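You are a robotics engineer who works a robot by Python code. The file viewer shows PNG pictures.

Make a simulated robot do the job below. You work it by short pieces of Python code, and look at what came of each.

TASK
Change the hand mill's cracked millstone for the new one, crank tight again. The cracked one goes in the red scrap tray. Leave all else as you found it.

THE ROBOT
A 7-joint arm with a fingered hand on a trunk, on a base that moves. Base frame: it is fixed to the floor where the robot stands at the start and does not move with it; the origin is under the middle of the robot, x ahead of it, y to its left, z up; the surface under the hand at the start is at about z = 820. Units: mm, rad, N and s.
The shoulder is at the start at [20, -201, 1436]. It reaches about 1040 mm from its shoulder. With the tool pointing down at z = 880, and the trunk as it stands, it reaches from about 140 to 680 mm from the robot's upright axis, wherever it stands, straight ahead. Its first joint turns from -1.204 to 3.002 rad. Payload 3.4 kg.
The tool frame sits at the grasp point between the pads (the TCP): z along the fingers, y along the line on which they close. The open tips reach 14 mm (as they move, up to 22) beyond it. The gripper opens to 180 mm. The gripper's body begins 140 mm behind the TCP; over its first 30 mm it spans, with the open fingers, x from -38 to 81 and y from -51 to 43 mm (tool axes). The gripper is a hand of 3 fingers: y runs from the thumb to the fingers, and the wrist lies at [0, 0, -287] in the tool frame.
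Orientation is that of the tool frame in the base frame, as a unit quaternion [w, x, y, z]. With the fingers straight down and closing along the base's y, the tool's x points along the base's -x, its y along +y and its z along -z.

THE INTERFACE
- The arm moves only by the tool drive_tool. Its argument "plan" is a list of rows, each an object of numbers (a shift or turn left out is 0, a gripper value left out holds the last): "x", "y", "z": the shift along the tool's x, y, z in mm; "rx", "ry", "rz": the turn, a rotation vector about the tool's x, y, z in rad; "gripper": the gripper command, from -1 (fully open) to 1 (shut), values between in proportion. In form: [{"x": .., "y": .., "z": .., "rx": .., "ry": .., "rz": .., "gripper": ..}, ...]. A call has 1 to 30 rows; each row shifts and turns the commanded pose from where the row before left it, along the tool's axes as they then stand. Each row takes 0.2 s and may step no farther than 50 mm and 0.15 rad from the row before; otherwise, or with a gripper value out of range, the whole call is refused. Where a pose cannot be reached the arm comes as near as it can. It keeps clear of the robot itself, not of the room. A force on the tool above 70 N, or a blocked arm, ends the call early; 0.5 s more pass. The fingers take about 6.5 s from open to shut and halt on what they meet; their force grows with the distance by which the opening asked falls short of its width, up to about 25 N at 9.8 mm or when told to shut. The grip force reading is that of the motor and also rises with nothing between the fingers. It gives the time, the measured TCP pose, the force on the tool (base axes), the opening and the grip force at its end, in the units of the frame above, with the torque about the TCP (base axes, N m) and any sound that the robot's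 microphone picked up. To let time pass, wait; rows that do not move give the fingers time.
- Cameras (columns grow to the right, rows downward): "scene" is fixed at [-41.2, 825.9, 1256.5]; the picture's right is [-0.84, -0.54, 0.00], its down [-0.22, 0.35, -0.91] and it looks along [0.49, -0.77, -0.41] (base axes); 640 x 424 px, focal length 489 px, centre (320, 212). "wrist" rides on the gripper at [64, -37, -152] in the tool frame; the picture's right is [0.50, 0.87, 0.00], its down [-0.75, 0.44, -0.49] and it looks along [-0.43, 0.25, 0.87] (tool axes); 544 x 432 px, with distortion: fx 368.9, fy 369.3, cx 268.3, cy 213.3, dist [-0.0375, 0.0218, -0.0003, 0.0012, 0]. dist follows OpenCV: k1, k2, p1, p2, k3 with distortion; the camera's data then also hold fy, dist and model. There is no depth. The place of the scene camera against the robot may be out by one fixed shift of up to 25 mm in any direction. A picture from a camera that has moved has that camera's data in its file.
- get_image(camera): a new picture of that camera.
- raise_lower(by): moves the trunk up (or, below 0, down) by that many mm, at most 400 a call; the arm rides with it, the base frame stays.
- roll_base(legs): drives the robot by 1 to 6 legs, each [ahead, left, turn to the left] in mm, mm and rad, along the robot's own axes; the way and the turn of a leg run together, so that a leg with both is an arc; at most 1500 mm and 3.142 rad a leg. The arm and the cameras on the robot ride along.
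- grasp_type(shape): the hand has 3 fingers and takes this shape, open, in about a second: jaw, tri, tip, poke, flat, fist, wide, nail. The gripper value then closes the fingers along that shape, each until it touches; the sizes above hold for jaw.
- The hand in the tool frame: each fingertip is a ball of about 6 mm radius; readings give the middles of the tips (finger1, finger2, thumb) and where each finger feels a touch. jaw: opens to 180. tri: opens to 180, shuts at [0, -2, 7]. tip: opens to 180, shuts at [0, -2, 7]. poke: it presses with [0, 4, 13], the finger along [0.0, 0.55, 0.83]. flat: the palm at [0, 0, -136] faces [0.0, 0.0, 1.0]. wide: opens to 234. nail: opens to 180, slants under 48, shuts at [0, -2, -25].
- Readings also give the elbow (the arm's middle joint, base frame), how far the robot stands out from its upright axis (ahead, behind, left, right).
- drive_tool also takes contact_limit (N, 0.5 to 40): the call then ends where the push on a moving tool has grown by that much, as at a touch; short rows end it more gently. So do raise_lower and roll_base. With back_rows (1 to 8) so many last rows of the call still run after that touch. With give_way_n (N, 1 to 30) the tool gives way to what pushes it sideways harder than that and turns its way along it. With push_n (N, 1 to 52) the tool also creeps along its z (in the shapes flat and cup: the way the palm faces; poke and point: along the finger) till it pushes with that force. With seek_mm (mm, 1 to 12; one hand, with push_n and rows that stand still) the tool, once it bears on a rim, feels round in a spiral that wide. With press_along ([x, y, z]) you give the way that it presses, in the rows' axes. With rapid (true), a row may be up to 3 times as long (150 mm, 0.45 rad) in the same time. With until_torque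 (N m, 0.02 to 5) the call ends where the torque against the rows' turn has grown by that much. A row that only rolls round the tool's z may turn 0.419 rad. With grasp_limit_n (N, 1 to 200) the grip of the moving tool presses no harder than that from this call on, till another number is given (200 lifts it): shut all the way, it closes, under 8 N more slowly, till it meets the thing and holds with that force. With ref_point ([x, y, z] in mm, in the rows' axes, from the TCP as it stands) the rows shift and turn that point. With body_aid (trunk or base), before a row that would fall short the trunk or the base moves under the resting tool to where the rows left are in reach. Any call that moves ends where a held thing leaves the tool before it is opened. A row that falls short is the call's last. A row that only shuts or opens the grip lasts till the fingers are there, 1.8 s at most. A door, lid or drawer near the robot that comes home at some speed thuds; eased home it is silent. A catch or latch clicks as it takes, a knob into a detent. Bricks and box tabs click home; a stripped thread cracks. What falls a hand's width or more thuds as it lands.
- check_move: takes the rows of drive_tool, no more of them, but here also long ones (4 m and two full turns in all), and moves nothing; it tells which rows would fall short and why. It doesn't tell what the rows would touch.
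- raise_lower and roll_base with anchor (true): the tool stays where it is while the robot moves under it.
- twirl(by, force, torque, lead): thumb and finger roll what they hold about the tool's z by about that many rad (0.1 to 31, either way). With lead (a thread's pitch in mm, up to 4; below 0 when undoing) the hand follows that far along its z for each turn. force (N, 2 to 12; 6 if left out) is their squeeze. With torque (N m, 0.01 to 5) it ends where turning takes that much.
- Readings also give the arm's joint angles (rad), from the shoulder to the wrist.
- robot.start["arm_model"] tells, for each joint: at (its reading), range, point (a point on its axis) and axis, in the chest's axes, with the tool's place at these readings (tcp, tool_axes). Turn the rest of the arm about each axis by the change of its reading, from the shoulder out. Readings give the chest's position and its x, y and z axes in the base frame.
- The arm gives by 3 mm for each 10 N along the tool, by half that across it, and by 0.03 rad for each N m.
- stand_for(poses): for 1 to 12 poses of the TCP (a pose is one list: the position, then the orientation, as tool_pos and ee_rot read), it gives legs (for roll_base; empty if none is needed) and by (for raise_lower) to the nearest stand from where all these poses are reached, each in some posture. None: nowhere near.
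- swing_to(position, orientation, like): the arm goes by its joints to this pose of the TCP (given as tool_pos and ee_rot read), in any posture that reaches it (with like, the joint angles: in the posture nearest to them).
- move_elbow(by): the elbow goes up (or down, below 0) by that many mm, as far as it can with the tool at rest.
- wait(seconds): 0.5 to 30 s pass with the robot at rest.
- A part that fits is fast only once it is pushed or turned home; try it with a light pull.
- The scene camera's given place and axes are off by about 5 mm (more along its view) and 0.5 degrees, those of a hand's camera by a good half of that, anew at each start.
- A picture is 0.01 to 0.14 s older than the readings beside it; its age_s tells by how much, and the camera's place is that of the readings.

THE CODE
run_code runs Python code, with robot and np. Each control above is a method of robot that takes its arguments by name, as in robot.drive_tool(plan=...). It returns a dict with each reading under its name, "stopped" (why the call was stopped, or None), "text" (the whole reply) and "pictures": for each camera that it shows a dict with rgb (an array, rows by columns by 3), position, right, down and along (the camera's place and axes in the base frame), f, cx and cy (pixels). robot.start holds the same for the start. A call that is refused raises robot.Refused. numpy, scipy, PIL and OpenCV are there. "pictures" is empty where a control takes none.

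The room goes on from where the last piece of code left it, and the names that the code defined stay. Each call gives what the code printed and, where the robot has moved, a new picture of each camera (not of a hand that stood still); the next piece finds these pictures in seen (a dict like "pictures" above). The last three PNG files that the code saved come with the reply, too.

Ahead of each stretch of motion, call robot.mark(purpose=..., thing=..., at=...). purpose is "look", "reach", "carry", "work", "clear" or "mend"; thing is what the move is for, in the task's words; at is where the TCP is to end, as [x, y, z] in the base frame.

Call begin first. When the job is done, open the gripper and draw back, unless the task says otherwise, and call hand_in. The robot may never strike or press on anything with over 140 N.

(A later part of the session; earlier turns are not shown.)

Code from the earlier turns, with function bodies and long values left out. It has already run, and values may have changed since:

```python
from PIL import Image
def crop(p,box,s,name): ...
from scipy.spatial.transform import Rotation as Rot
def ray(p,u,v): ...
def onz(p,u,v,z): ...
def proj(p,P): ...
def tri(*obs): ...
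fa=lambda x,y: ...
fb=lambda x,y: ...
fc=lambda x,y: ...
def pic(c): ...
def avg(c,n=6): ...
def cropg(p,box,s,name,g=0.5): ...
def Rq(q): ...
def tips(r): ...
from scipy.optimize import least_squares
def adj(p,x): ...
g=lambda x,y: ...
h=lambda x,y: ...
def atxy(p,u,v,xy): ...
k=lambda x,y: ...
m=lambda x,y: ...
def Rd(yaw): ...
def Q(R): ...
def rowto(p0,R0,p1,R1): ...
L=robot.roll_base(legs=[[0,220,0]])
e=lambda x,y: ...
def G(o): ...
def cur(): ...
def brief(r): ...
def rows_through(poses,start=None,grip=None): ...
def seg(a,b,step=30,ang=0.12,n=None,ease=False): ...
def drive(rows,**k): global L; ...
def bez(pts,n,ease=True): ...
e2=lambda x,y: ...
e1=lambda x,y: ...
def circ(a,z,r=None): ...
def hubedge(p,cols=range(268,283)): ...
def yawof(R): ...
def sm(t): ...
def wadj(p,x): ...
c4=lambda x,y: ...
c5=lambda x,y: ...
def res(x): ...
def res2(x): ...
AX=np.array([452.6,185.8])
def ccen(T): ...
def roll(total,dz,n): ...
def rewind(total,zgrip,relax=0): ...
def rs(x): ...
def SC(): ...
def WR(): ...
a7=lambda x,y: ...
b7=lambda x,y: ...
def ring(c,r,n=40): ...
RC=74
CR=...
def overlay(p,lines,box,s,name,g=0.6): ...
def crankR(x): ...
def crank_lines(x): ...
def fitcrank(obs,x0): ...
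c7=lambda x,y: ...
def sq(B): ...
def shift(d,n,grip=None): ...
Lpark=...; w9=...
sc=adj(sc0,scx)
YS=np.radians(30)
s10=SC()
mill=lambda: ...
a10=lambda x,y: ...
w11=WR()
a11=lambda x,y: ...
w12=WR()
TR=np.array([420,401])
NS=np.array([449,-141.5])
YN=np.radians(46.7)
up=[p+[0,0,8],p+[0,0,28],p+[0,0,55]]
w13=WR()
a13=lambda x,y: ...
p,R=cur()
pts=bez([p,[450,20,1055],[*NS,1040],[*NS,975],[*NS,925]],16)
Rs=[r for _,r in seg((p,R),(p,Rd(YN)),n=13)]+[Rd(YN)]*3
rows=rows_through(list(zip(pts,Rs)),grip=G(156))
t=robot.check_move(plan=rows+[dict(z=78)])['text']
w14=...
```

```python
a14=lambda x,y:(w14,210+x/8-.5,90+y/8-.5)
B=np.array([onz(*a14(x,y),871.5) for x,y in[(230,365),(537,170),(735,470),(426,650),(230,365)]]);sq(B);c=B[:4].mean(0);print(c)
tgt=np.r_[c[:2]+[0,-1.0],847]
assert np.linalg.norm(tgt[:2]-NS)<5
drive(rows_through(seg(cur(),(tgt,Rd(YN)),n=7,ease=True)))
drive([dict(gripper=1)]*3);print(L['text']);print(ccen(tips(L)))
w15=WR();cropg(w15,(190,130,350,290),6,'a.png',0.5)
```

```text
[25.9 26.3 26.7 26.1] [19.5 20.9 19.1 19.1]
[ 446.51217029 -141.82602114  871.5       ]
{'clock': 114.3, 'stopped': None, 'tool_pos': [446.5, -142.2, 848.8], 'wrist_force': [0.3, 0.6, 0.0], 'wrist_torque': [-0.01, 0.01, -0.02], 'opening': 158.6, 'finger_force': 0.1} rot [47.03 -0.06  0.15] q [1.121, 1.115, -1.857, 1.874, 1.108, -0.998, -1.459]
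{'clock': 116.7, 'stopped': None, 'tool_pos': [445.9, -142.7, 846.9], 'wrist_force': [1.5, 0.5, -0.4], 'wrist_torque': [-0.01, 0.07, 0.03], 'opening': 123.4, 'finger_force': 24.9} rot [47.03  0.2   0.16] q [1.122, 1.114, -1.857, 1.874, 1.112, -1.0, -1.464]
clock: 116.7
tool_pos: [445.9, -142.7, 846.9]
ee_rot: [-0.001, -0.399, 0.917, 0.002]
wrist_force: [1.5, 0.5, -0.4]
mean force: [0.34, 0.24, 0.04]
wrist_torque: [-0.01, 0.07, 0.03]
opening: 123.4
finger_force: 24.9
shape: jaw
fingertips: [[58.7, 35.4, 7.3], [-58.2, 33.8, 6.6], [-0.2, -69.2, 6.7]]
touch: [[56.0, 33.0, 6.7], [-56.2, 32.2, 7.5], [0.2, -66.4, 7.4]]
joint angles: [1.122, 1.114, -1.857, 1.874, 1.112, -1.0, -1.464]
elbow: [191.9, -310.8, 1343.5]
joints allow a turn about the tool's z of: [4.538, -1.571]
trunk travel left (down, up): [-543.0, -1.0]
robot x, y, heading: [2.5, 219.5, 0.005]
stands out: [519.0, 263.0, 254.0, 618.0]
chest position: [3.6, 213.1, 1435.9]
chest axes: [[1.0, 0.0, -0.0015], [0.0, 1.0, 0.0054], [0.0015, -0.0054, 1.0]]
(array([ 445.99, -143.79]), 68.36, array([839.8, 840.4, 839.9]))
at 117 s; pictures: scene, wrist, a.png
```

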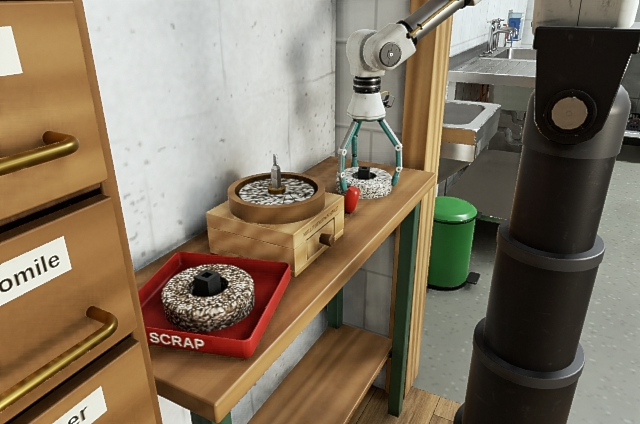

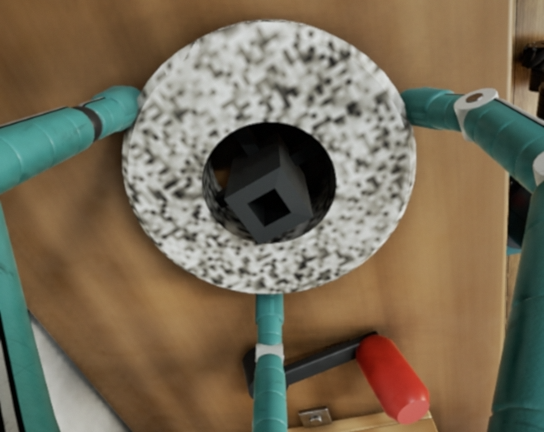

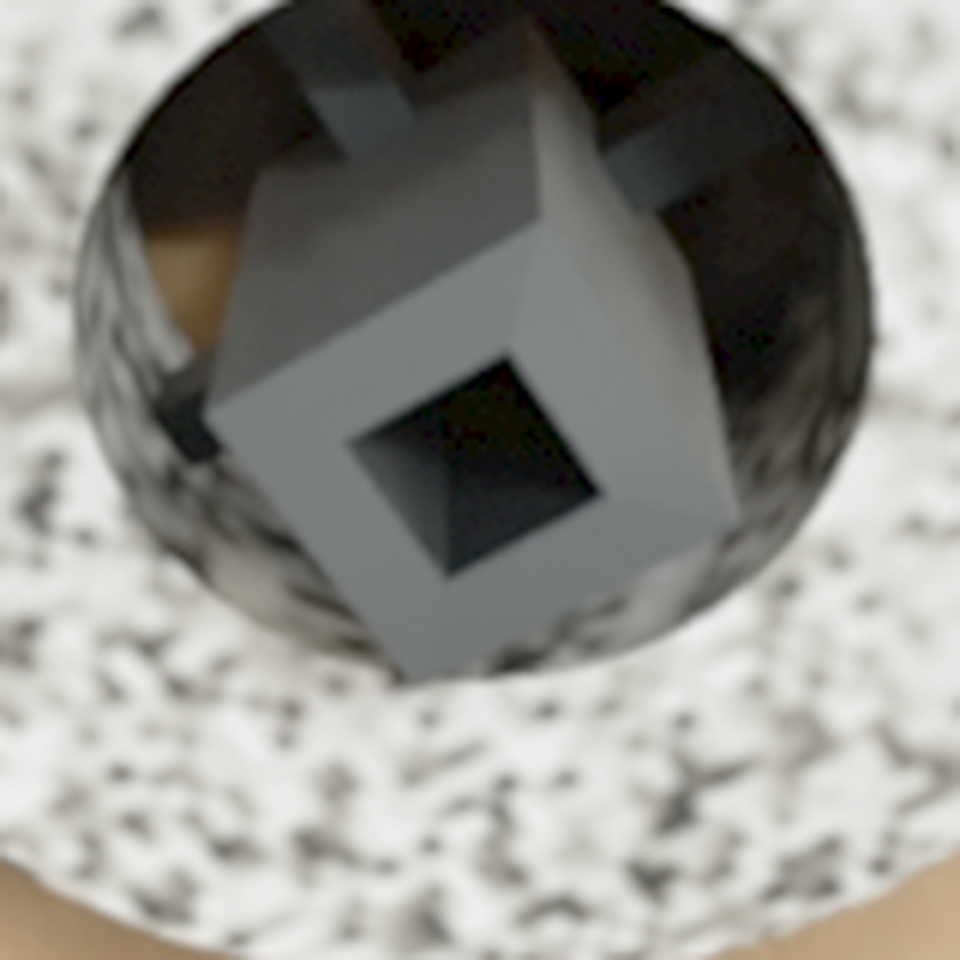

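```python
robot.mark(purpose='carry',thing='new millstone onto the spindle',at=[*AX.tolist(),950])
p,R=cur()
YI=np.radians(31.3)
up=[p+[0,0,4],p+[0,0,14],p+[0,0,34]]
pts=bez([up[-1],[446,-142,1020],[448,-90,1070],[451.3,170,1065],[451.3,186.8,1034]],20)
Rs=[r for _,r in seg((p,R),(p,Rd(YI)),n=16)]+[Rd(YI)]*4
print(np.round(pts))
drive(rows_through([(q,R) for q in up]+list(zip(pts,Rs)))+[{'z':0}]*2);print(L['mean force'],L['fingertips'])
w16=WR();s16=SC();cropg(w16,(190,130,350,290),6,'a.png',0.5);cropg(s16,(215,85,340,225),7,'b.png',0.7)
```

```text
[[ 446. -142.  896.]
 [ 446. -141.  914.]
 [ 446. -138.  934.]
 [ 446. -133.  954.]
 [ 446. -125.  973.]
 [ 447. -113.  991.]
 [ 447.  -97. 1008.]
 [ 447.  -77. 1022.]
 [ 448.  -52. 1033.]
 [ 448.  -24. 1042.]
 [ 449.    7. 1048.]
 [ 449.   39. 1052.]
 [ 450.   71. 1054.]
 [ 450.  101. 1054.]
 [ 451.  127. 1052.]
 [ 451.  149. 1049.]
 [ 451.  166. 1045.]
 [ 451.  177. 1041.]
 [ 451.  184. 1037.]
 [ 451.  187. 1034.]]
{'clock': 122.0, 'stopped': None, 'tool_pos': [449.8, 188.0, 1033.3], 'wrist_force': [0.7, -0.6, -10.2], 'wrist_torque': [0.01, 0.02, -0.01], 'opening': 124.1, 'finger_force': 25.0} rot [31.32 -0.14 -0.08] q [1.365, 0.571, -1.679, 2.136, 1.299, -1.485, -0.531]
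[0.39, 0.2, -10.49] [[59.2, 34.4, 8.2], [-57.6, 34.8, 7.6], [-0.2, -69.2, 6.7]]
at 122 s; pictures: scene, wrist, a.png, b.png
```

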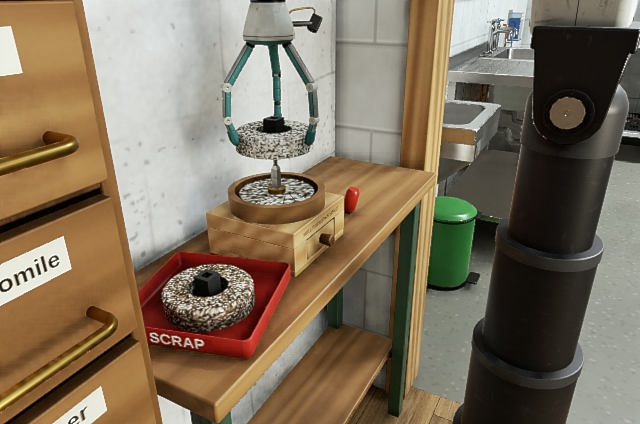

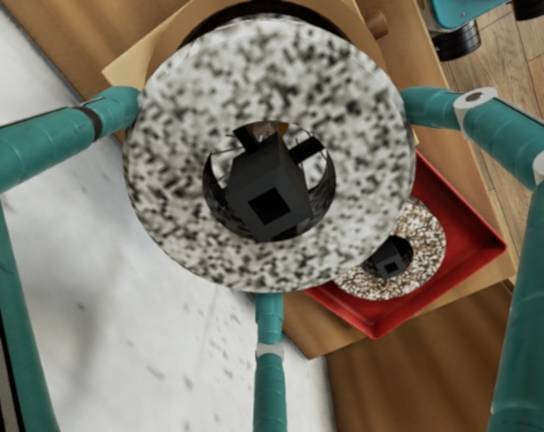

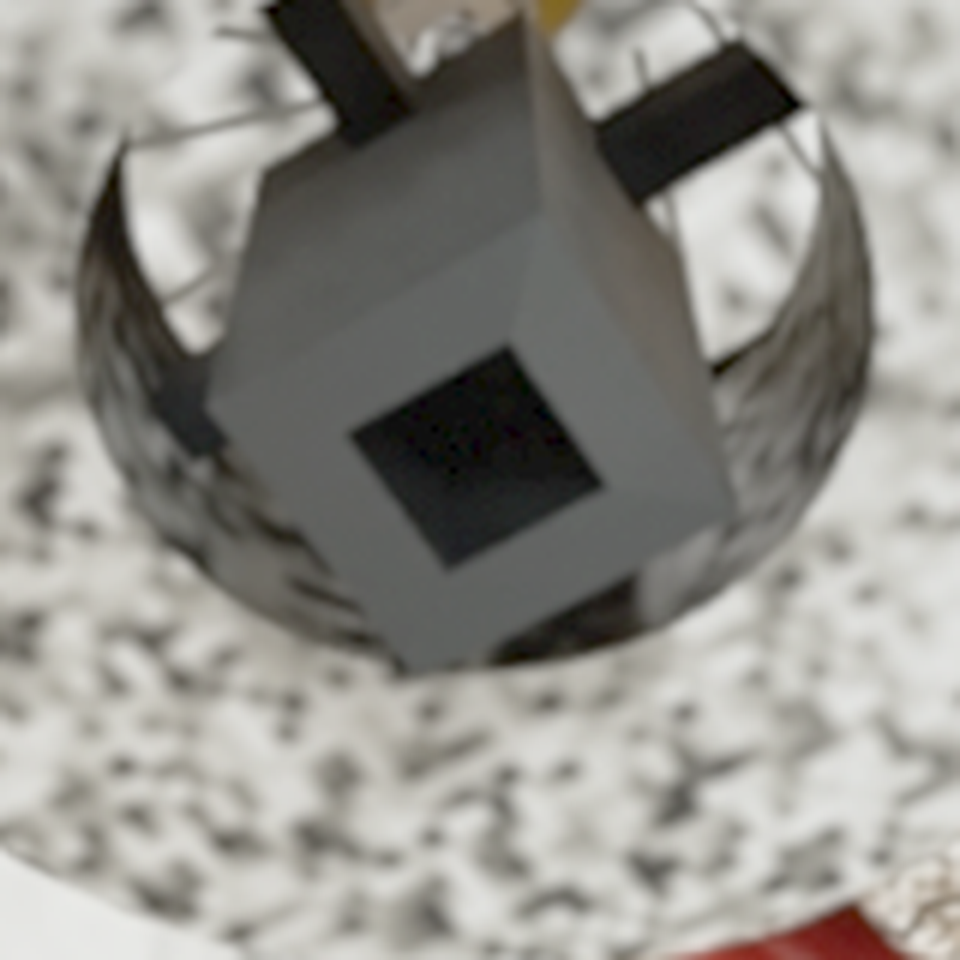

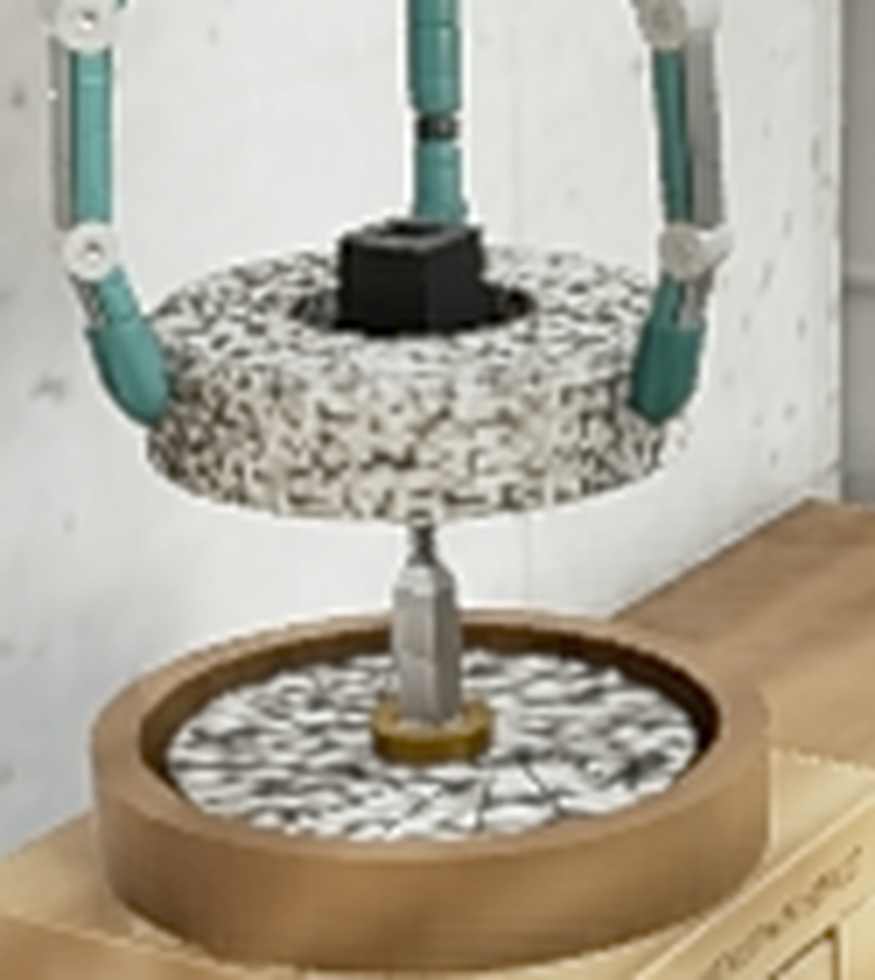

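```python
def fitsq(p,cs,side,z0):
    uv=np.array([(190+x/6-.5,130+y/6-.5) for x,y in cs])
    B=np.array([onz(p,u,v,z0) for u,v in uv]);c=B.mean(0);an=np.arctan2(B[:,1]-c[1],B[:,0]-c[0]);k=np.round((an-an[0])/(np.pi/2))
    mk=lambda x:np.stack([x[0]+side/2**.5*np.cos(x[3]+k*np.pi/2),x[1]+side/2**.5*np.sin(x[3]+k*np.pi/2),x[2]+0*k],1)
    f=least_squares(lambda x:(proj(p,mk(x))-uv).ravel(),np.r_[c,an[0]])
    print('fixed z',c.round(1),'pnp',f.x[:3].round(1),round((np.degrees(f.x[3])-45)%90,1))
fitsq(w11,[(228,437),(572,237),(775,535),(447,712)],26.2,974)
fitsq(w12,[(381,461),(543,364),(644,507),(487,598)],12.55,1073.2)
fitsq(w16,[(349,433),(509,342),(606,486),(449,574)],12.55,1033.3+22)
fitsq(w15,[(346,442),(508,353),(604,494),(447,581)],12.55,846.9+22.5)
# static marks, to compare the two hand poses
cropg(w12,(95,50,155,110),10,'a.png',0.8);cropg(w16,(95,50,155,110),10,'b.png',0.8)
```

```text
fixed z [452.5 186.7 974. ] pnp [452.5 186.7 974. ] 3.5
fixed z [ 451.4  188.2 1073.2] pnp [ 450.8  187.2 1075.3] 4.4
fixed z [ 452.2  189.1 1055.3] pnp [ 451.2  187.3 1059. ] 3.8
fixed z [ 449.4 -140.2  869.4] pnp [ 449.  -141.9  872.4] 19.4
at 122 s; pictures: a.png, b.png
```

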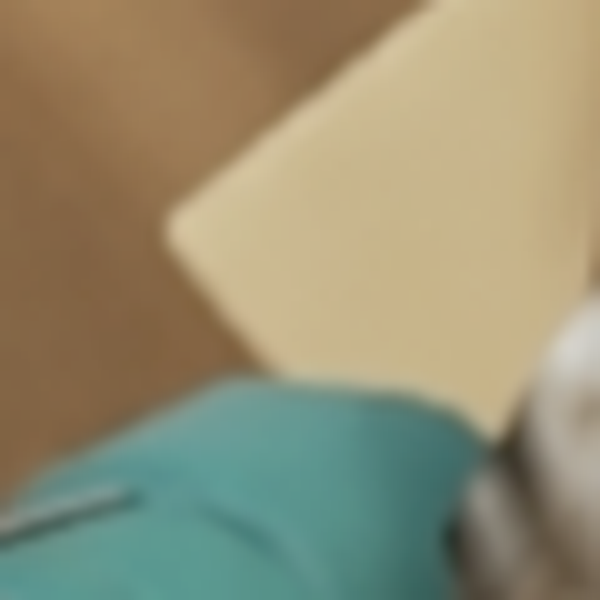

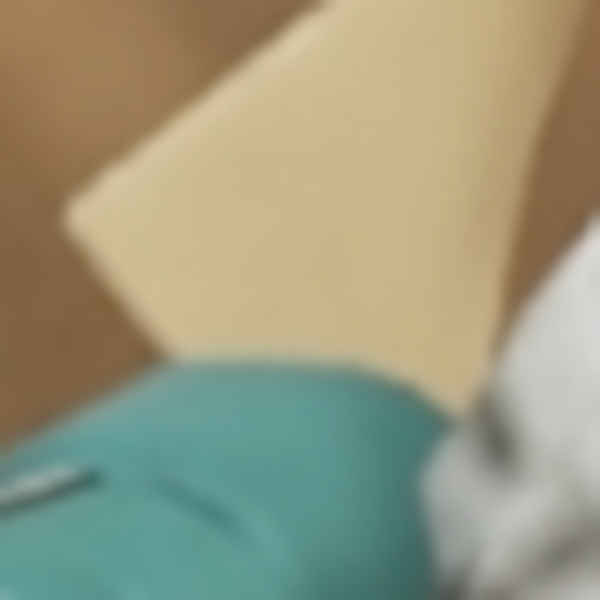

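```python
drive(shift([1.0,-1.7,-10],2)+[dict(z=4)]*16,contact_limit=7);print(L['text'])
s17=SC();w17=WR();cropg(w17,(190,130,350,290),6,'a.png',0.5);cropg(s17,(215,85,340,225),7,'b.png',0.7)
```

```text
{'clock': 126.0, 'stopped': None, 'tool_pos': [453.2, 186.2, 961.5], 'wrist_force': [-0.4, 1.7, -10.6], 'wrist_torque': [0.02, 0.0, 0.03], 'opening': 124.0, 'finger_force': 24.9} rot [ 3.143e+01 -1.100e-01  3.000e-02] q [1.253, 0.555, -1.752, 2.046, 1.159, -1.4, -0.565]
clock: 126.0
tool_pos: [453.2, 186.2, 961.5]
ee_rot: [0.001, -0.271, 0.963, 0.0]
wrist_force: [-0.4, 1.7, -10.6]
wrist_torque: [0.02, 0.0, 0.03]
opening: 124.0
finger_force: 24.9
shape: jaw
fingertips: [[59.3, 34.4, 6.5], [-57.6, 34.8, 7.6], [-0.2, -69.2, 6.7]]
touch: [[57.6, 31.7, 6.3], [-54.9, 31.6, 7.9], [-0.5, -65.8, 7.0]]
joint angles: [1.253, 0.555, -1.752, 2.046, 1.159, -1.4, -0.565]
elbow: [346.7, -155.9, 1325.8]
joints allow a turn about the tool's z of: [4.014, -2.618]
trunk travel left (down, up): [-543.0, -1.0]
robot x, y, heading: [2.5, 219.5, 0.005]
stands out: [506.0, 263.0, 254.0, 451.0]
chest position: [4.2, 216.3, 1436.1]
chest axes: [[1.0, 0.0, -0.0029], [0.0, 1.0, 0.0031], [0.0029, -0.0031, 1.0]]
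at 126 s; pictures: scene, wrist, a.png, b.png
```

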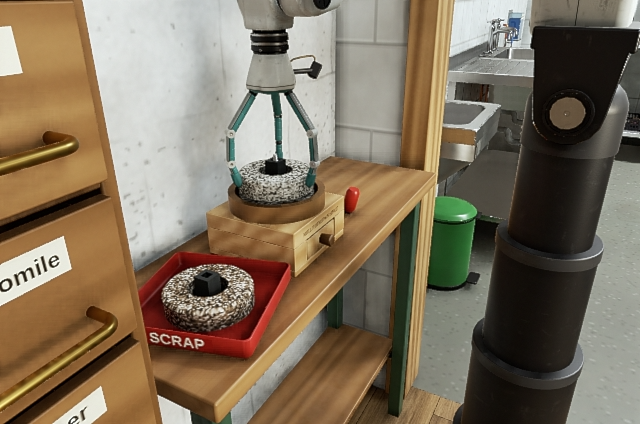

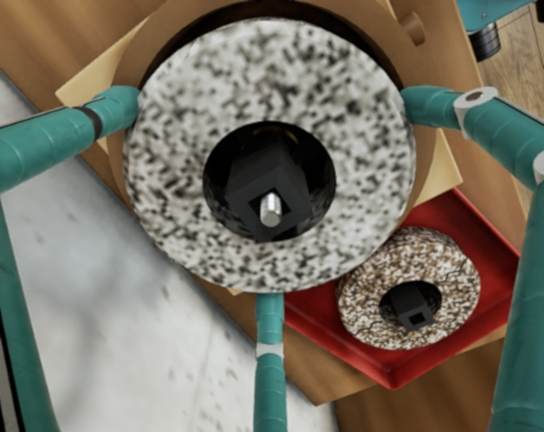

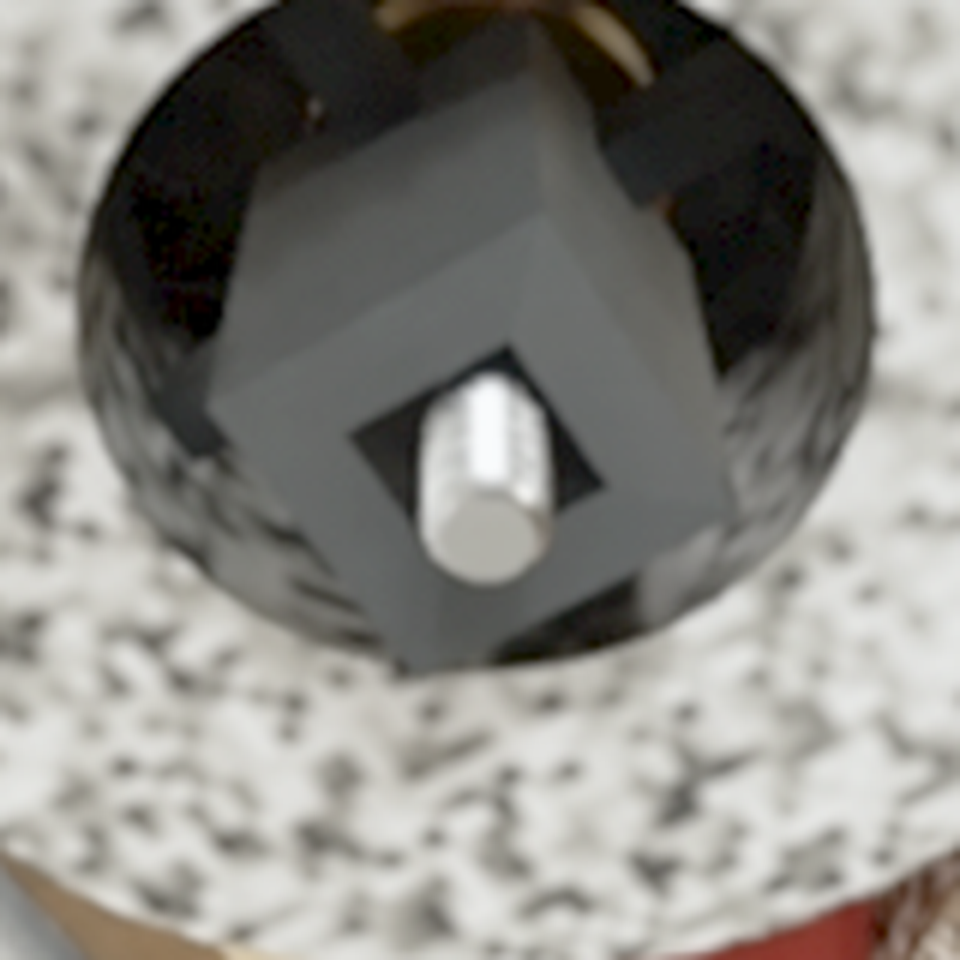

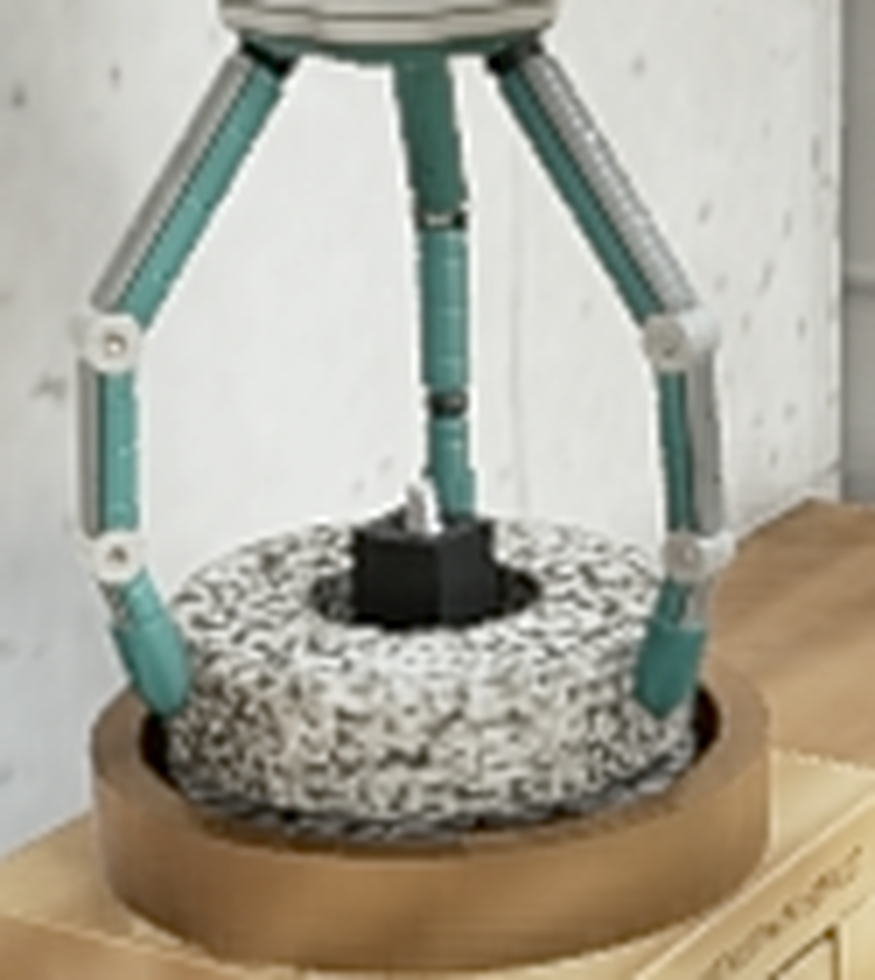

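```python
drive([dict(z=3)]*2+[dict(z=2)]*6+[{'z':0}]*3,contact_limit=25);print(L['text'])
s17=SC();w17=WR();cropg(w17,(190,130,350,290),6,'a.png',0.5)
a=np.hstack([np.array(s['rgb'])[140:215,230:325] for s in(s10,s17)]);Image.fromarray((255*(a/255.)**.6).astype(np.uint8)).resize((a.shape[1]*7,a.shape[0]*7),Image.LANCZOS).save('b.png')
```

```text
{'clock': 128.4, 'stopped': None, 'tool_pos': [451.3, 186.5, 951.6], 'wrist_force': [-1.8, 0.2, 12.4], 'wrist_torque': [0.03, 0.13, -0.01], 'opening': 123.2, 'finger_force': 25.7} rot [31.32 -0.25 -0.05] q [1.236, 0.55, -1.758, 2.023, 1.143, -1.386, -0.576]
clock: 128.4
tool_pos: [451.3, 186.5, 951.6]
ee_rot: [0.002, -0.27, 0.963, -0.001]
wrist_force: [-1.8, 0.2, 12.4]
mean force: [-1.94, 0.51, 11.71]
wrist_torque: [0.03, 0.13, -0.01]
opening: 123.2
finger_force: 25.7
shape: jaw
fingertips: [[60.1, 33.9, 6.9], [-58.2, 34.7, 6.9], [-0.2, -69.2, 6.7]]
touch: [[56.6, 32.1, 6.6], [-55.5, 32.1, 7.1], [0.0, -66.1, 7.0]]
joint angles: [1.236, 0.55, -1.758, 2.023, 1.143, -1.386, -0.576]
elbow: [344.8, -152.9, 1318.7]
joints allow a turn about the tool's z of: [4.014, -2.618]
trunk travel left (down, up): [-543.0, -1.0]
robot x, y, heading: [2.4, 219.5, 0.005]
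stands out: [506.0, 263.0, 254.0, 450.0]
chest position: [2.0, 217.5, 1436.5]
chest axes: [[1.0, 0.0, -0.0004], [0.0001, 1.0, 0.003], [0.0004, -0.003, 1.0]]
at 128 s; pictures: scene, wrist, a.png, b.png
```

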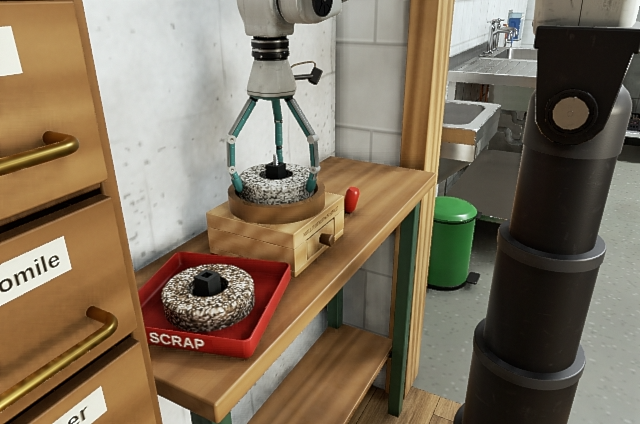

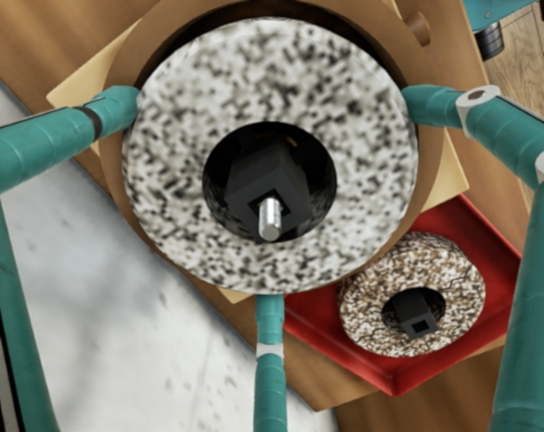

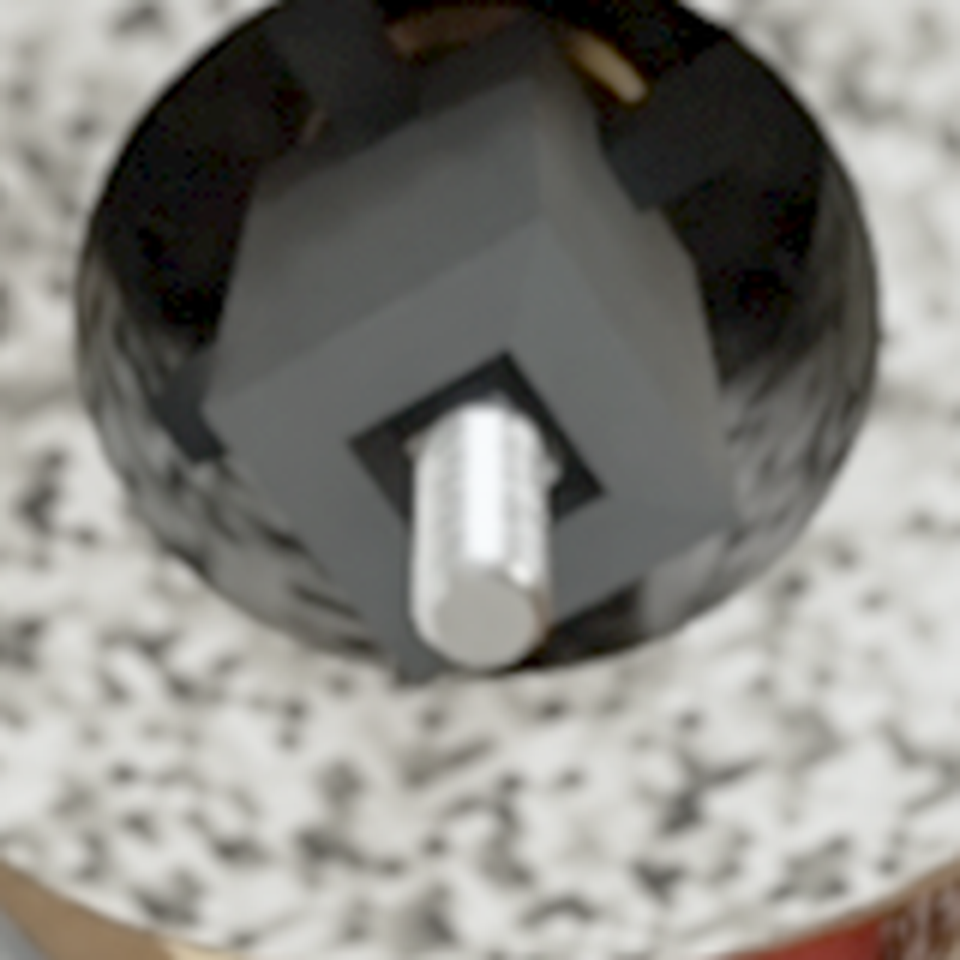

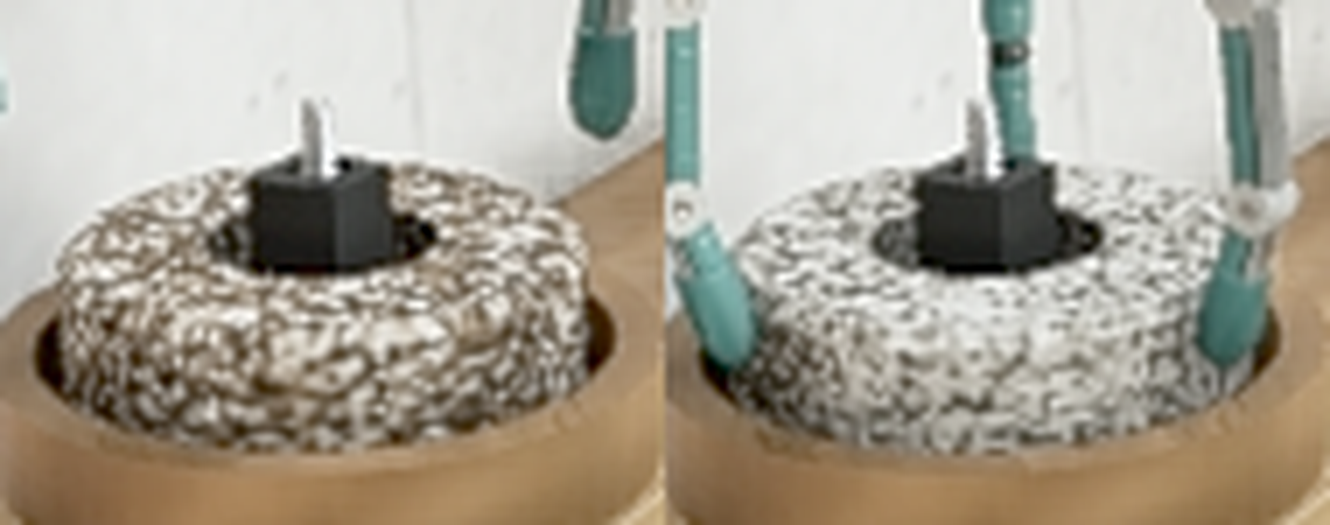

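```python
CR[0]=ring((0,0,0),13.5);CR[1]=ring((0,0,24),13.5)
b9=lambda x,y:(w9,190+x/4-.5,80+y/4-.5)
xp=fitcrank([((0,0,24),b9(350,490),1),((0,0,0),b9(326,392),1.5),((RC,0,74),b9(1095,978),2),((0,0,24),(w14,269,300),3),((RC,0,74),(w14,380.5,310.5),1.5),((RC,0,74),(w15,412,410),1.5),((RC,0,74),(s17,353.3,188.6),.6)],np.r_[486,0,823,3.14,0.25,0])
overlay(w9,crank_lines(xp),(190,80,470,350),3,'a.png');overlay(w14,crank_lines(xp),(230,240,420,340),5,'b.png');overlay(w15,crank_lines(xp),(230,310,450,432),5,'c.png')
print(ccen(tips(Lpark)))
```

```text
[486.4   1.4 823.5] yaw,droop,roll [180.1  13.6  -0.5] [ 0.4  0.2 -0.1 -0.1  0.   0.7 -0.4  0.4 -1.7  0.3  0.2 -0.8  0.3 -0.1]
(array([483.22,   2.84]), 15.75, array([831.4, 831.4, 835.5]))
at 128 s; pictures: a.png, b.png, c.png
```

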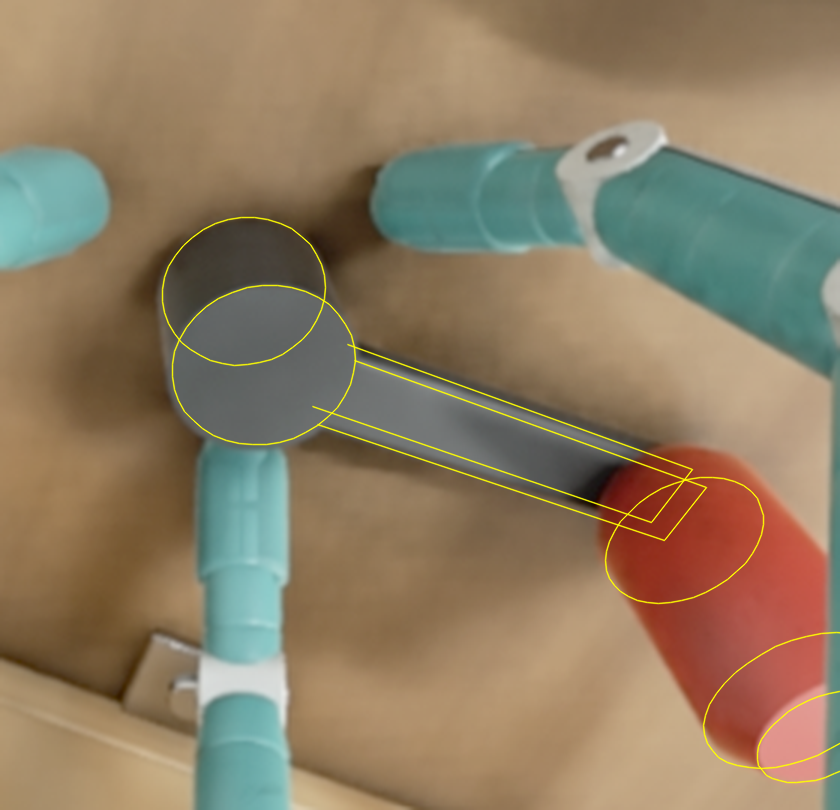

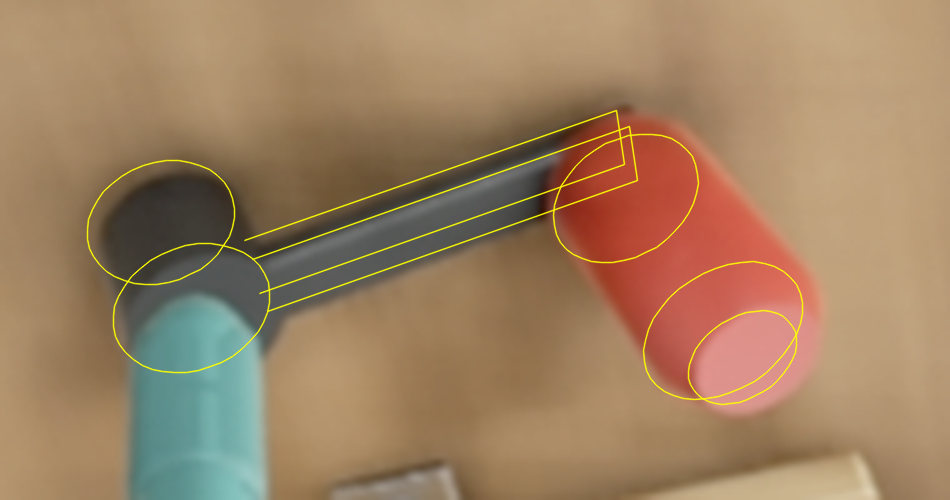

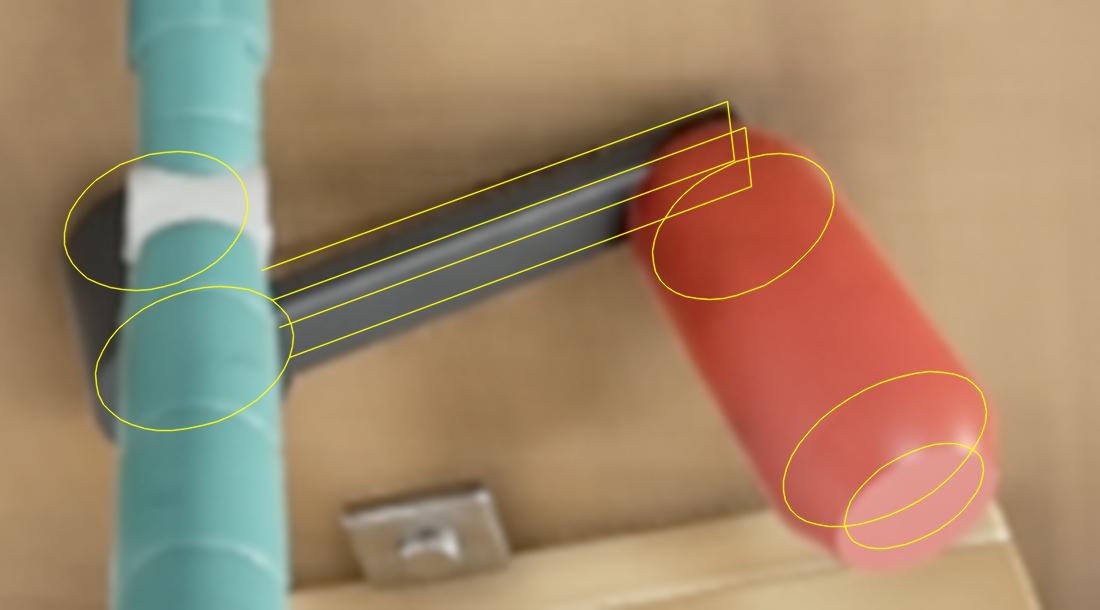

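```python
robot.mark(purpose='clear',thing='new millstone',at=[*AX.tolist(),1020])
drive([dict(z=-5,gripper=G(146)),dict(gripper=G(146))])
Rg=Rot.from_euler('y',-np.radians(15.5)).as_matrix()@Rd(np.radians(90))
Pg=np.array([481.7,1.8,842.8])
robot.mark(purpose='reach',thing='crank hub',at=Pg.tolist())
p,R=cur()
up=[p+[0,0,10],p+[0,0,32],p+[0,0,58]]
pre=Pg-Rg[:,2]*40
pts=bez([up[-1],[452,180,1065],[452,60,1065],Pg-Rg[:,2]*200,Pg-Rg[:,2]*110,pre],22)
Rs=[R]*2+[r for _,r in seg((p,R),(p,Rg),n=15)]+[Rg]*5
rows=rows_through([(q,R) for q in up]+list(zip(pts,Rs)))
for r in rows[3:]:r['gripper']=G(52)
print(np.round(pts).astype(int).tolist())
drive(rows)
w18=WR();overlay(w18,crank_lines(xp),(190,80,470,350),4,'a.png')
```

```text
{'clock': 129.4, 'stopped': None, 'tool_pos': [453.3, 186.8, 947.4], 'wrist_force': [0.1, -0.4, -1.0], 'wrist_torque': [0.0, 0.03, -0.02], 'opening': 142.5, 'finger_force': 0.1} rot [31.32 -0.17 -0.19] q [1.232, 0.548, -1.763, 2.023, 1.136, -1.384, -0.572]
[[453, 185, 1013], [453, 181, 1021], [453, 175, 1028], [452, 166, 1035], [452, 153, 1041], [451, 139, 1045], [450, 122, 1047], [448, 104, 1047], [447, 87, 1044], [446, 69, 1038], [445, 54, 1030], [445, 40, 1019], [446, 28, 1007], [447, 19, 992], [449, 13, 977], [452, 8, 960], [455, 5, 944], [459, 3, 928], [462, 2, 914], [466, 2, 901], [469, 2, 890], [471, 2, 881]]
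{'clock': 135.2, 'stopped': None, 'tool_pos': [469.3, 0.9, 882.3], 'wrist_force': [0.3, -0.3, -0.1], 'wrist_torque': [-0.01, -0.02, -0.01], 'opening': 52.9, 'finger_force': 0.0} rot [ 90.02 -15.27   0.17] q [1.175, 0.965, -2.016, 2.098, 0.611, -1.037, -1.628]
at 135 s; pictures: scene, wrist, a.png
```

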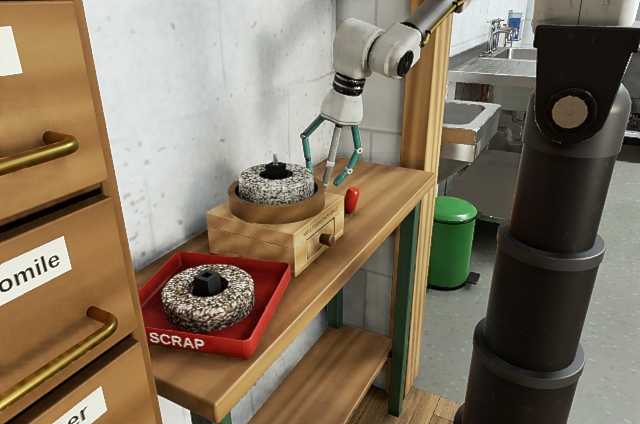

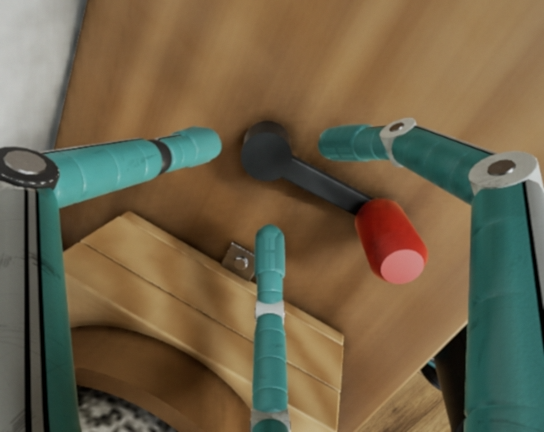

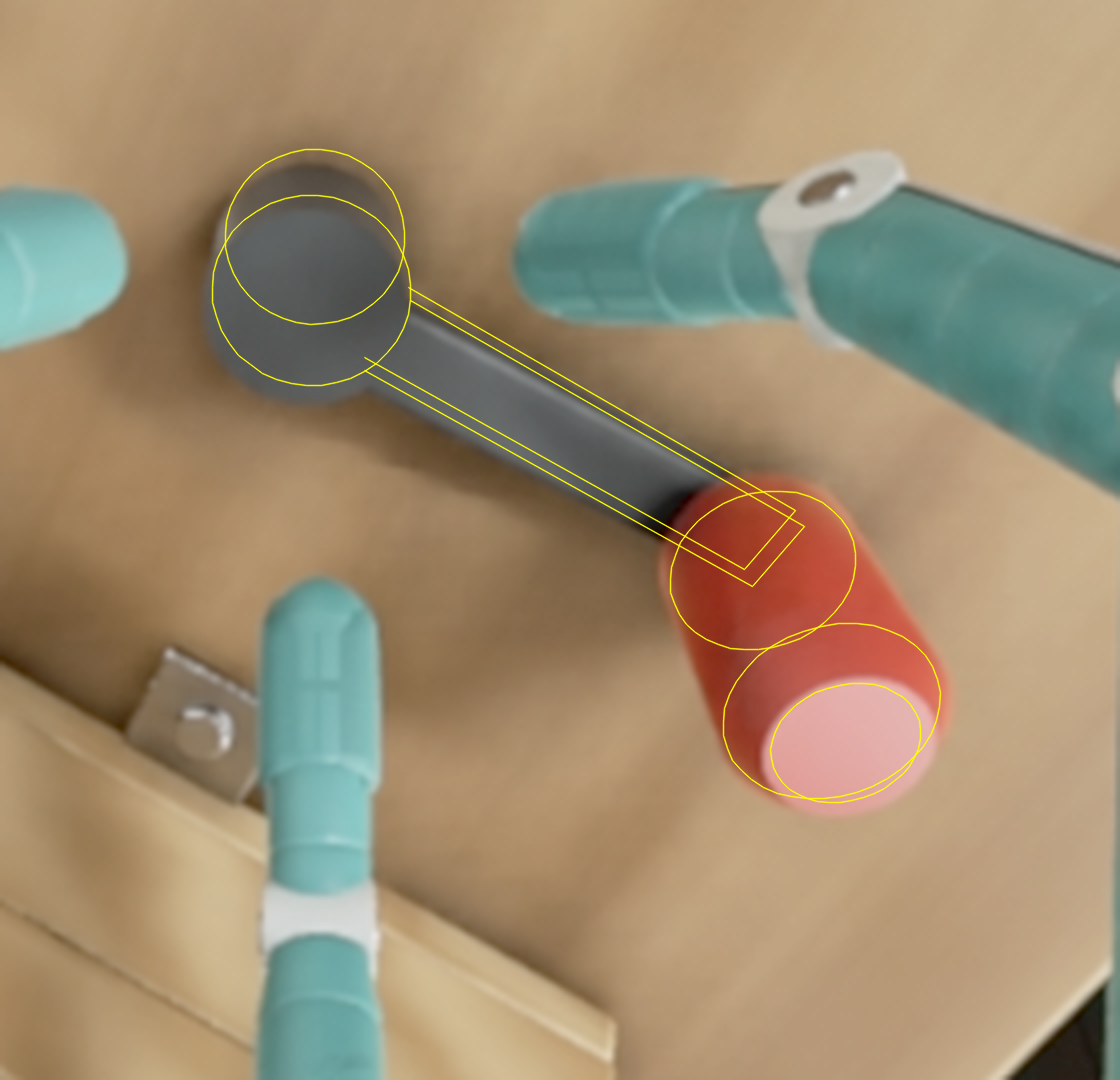

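```python
Pg=np.array([482.8,3.3,843.0])
drive(rows_through(seg(cur(),(Pg,Rg),n=6,ease=True)))
drive([dict(gripper=1)]*3);print(L['text']);print(ccen(tips(L)))
w19=WR();L19=L;cropg(w19,(190,80,470,370),4,'a.png',0.6)
```

```text
{'clock': 136.9, 'stopped': None, 'tool_pos': [483.1, 2.4, 842.9], 'wrist_force': [1.2, 0.5, -0.5], 'wrist_torque': [-0.01, -0.03, 0.0], 'opening': 52.9, 'finger_force': 0.1} rot [ 89.89 -15.45  -0.18] q [1.115, 0.899, -2.016, 1.972, 0.578, -0.977, -1.621]
{'clock': 139.6, 'stopped': None, 'tool_pos': [483.5, 2.5, 843.1], 'wrist_force': [-0.2, -0.1, 0.8], 'wrist_torque': [0.02, -0.01, -0.02], 'opening': 23.2, 'finger_force': 23.4} rot [ 89.8  -15.35  -0.27] q [1.117, 0.899, -2.016, 1.97, 0.581, -0.977, -1.623]
clock: 139.6
tool_pos: [483.5, 2.5, 843.1]
ee_rot: [0.093, -0.7, 0.702, -0.096]
wrist_force: [-0.2, -0.1, 0.8]
mean force: [0.11, 0.09, 0.15]
wrist_torque: [0.02, -0.01, -0.02]
opening: 23.2
finger_force: 23.4
shape: jaw
fingertips: [[12.1, 7.1, 6.4], [-17.6, 8.8, 6.8], [-0.6, -14.2, 6.1]]
touch: [[8.4, 5.9, 6.4], [-14.0, 7.9, 7.1], [-1.6, -10.8, 4.6]]
joint angles: [1.117, 0.899, -2.016, 1.97, 0.581, -0.977, -1.623]
elbow: [248.9, -265.3, 1308.0]
joints allow a turn about the tool's z of: [6.109, -1.745]
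trunk travel left (down, up): [-543.0, -1.0]
robot x, y, heading: [2.5, 219.5, 0.005]
stands out: [534.0, 263.0, 254.0, 571.0]
chest position: [2.9, 213.6, 1437.4]
chest axes: [[1.0, 0.0, -0.0013], [0.0, 1.0, 0.0045], [0.0013, -0.0045, 1.0]]
(array([483.13,   5.5 ]), 15.87, array([835.1, 834.1, 841. ]))
at 140 s; pictures: scene, wrist, a.png
```

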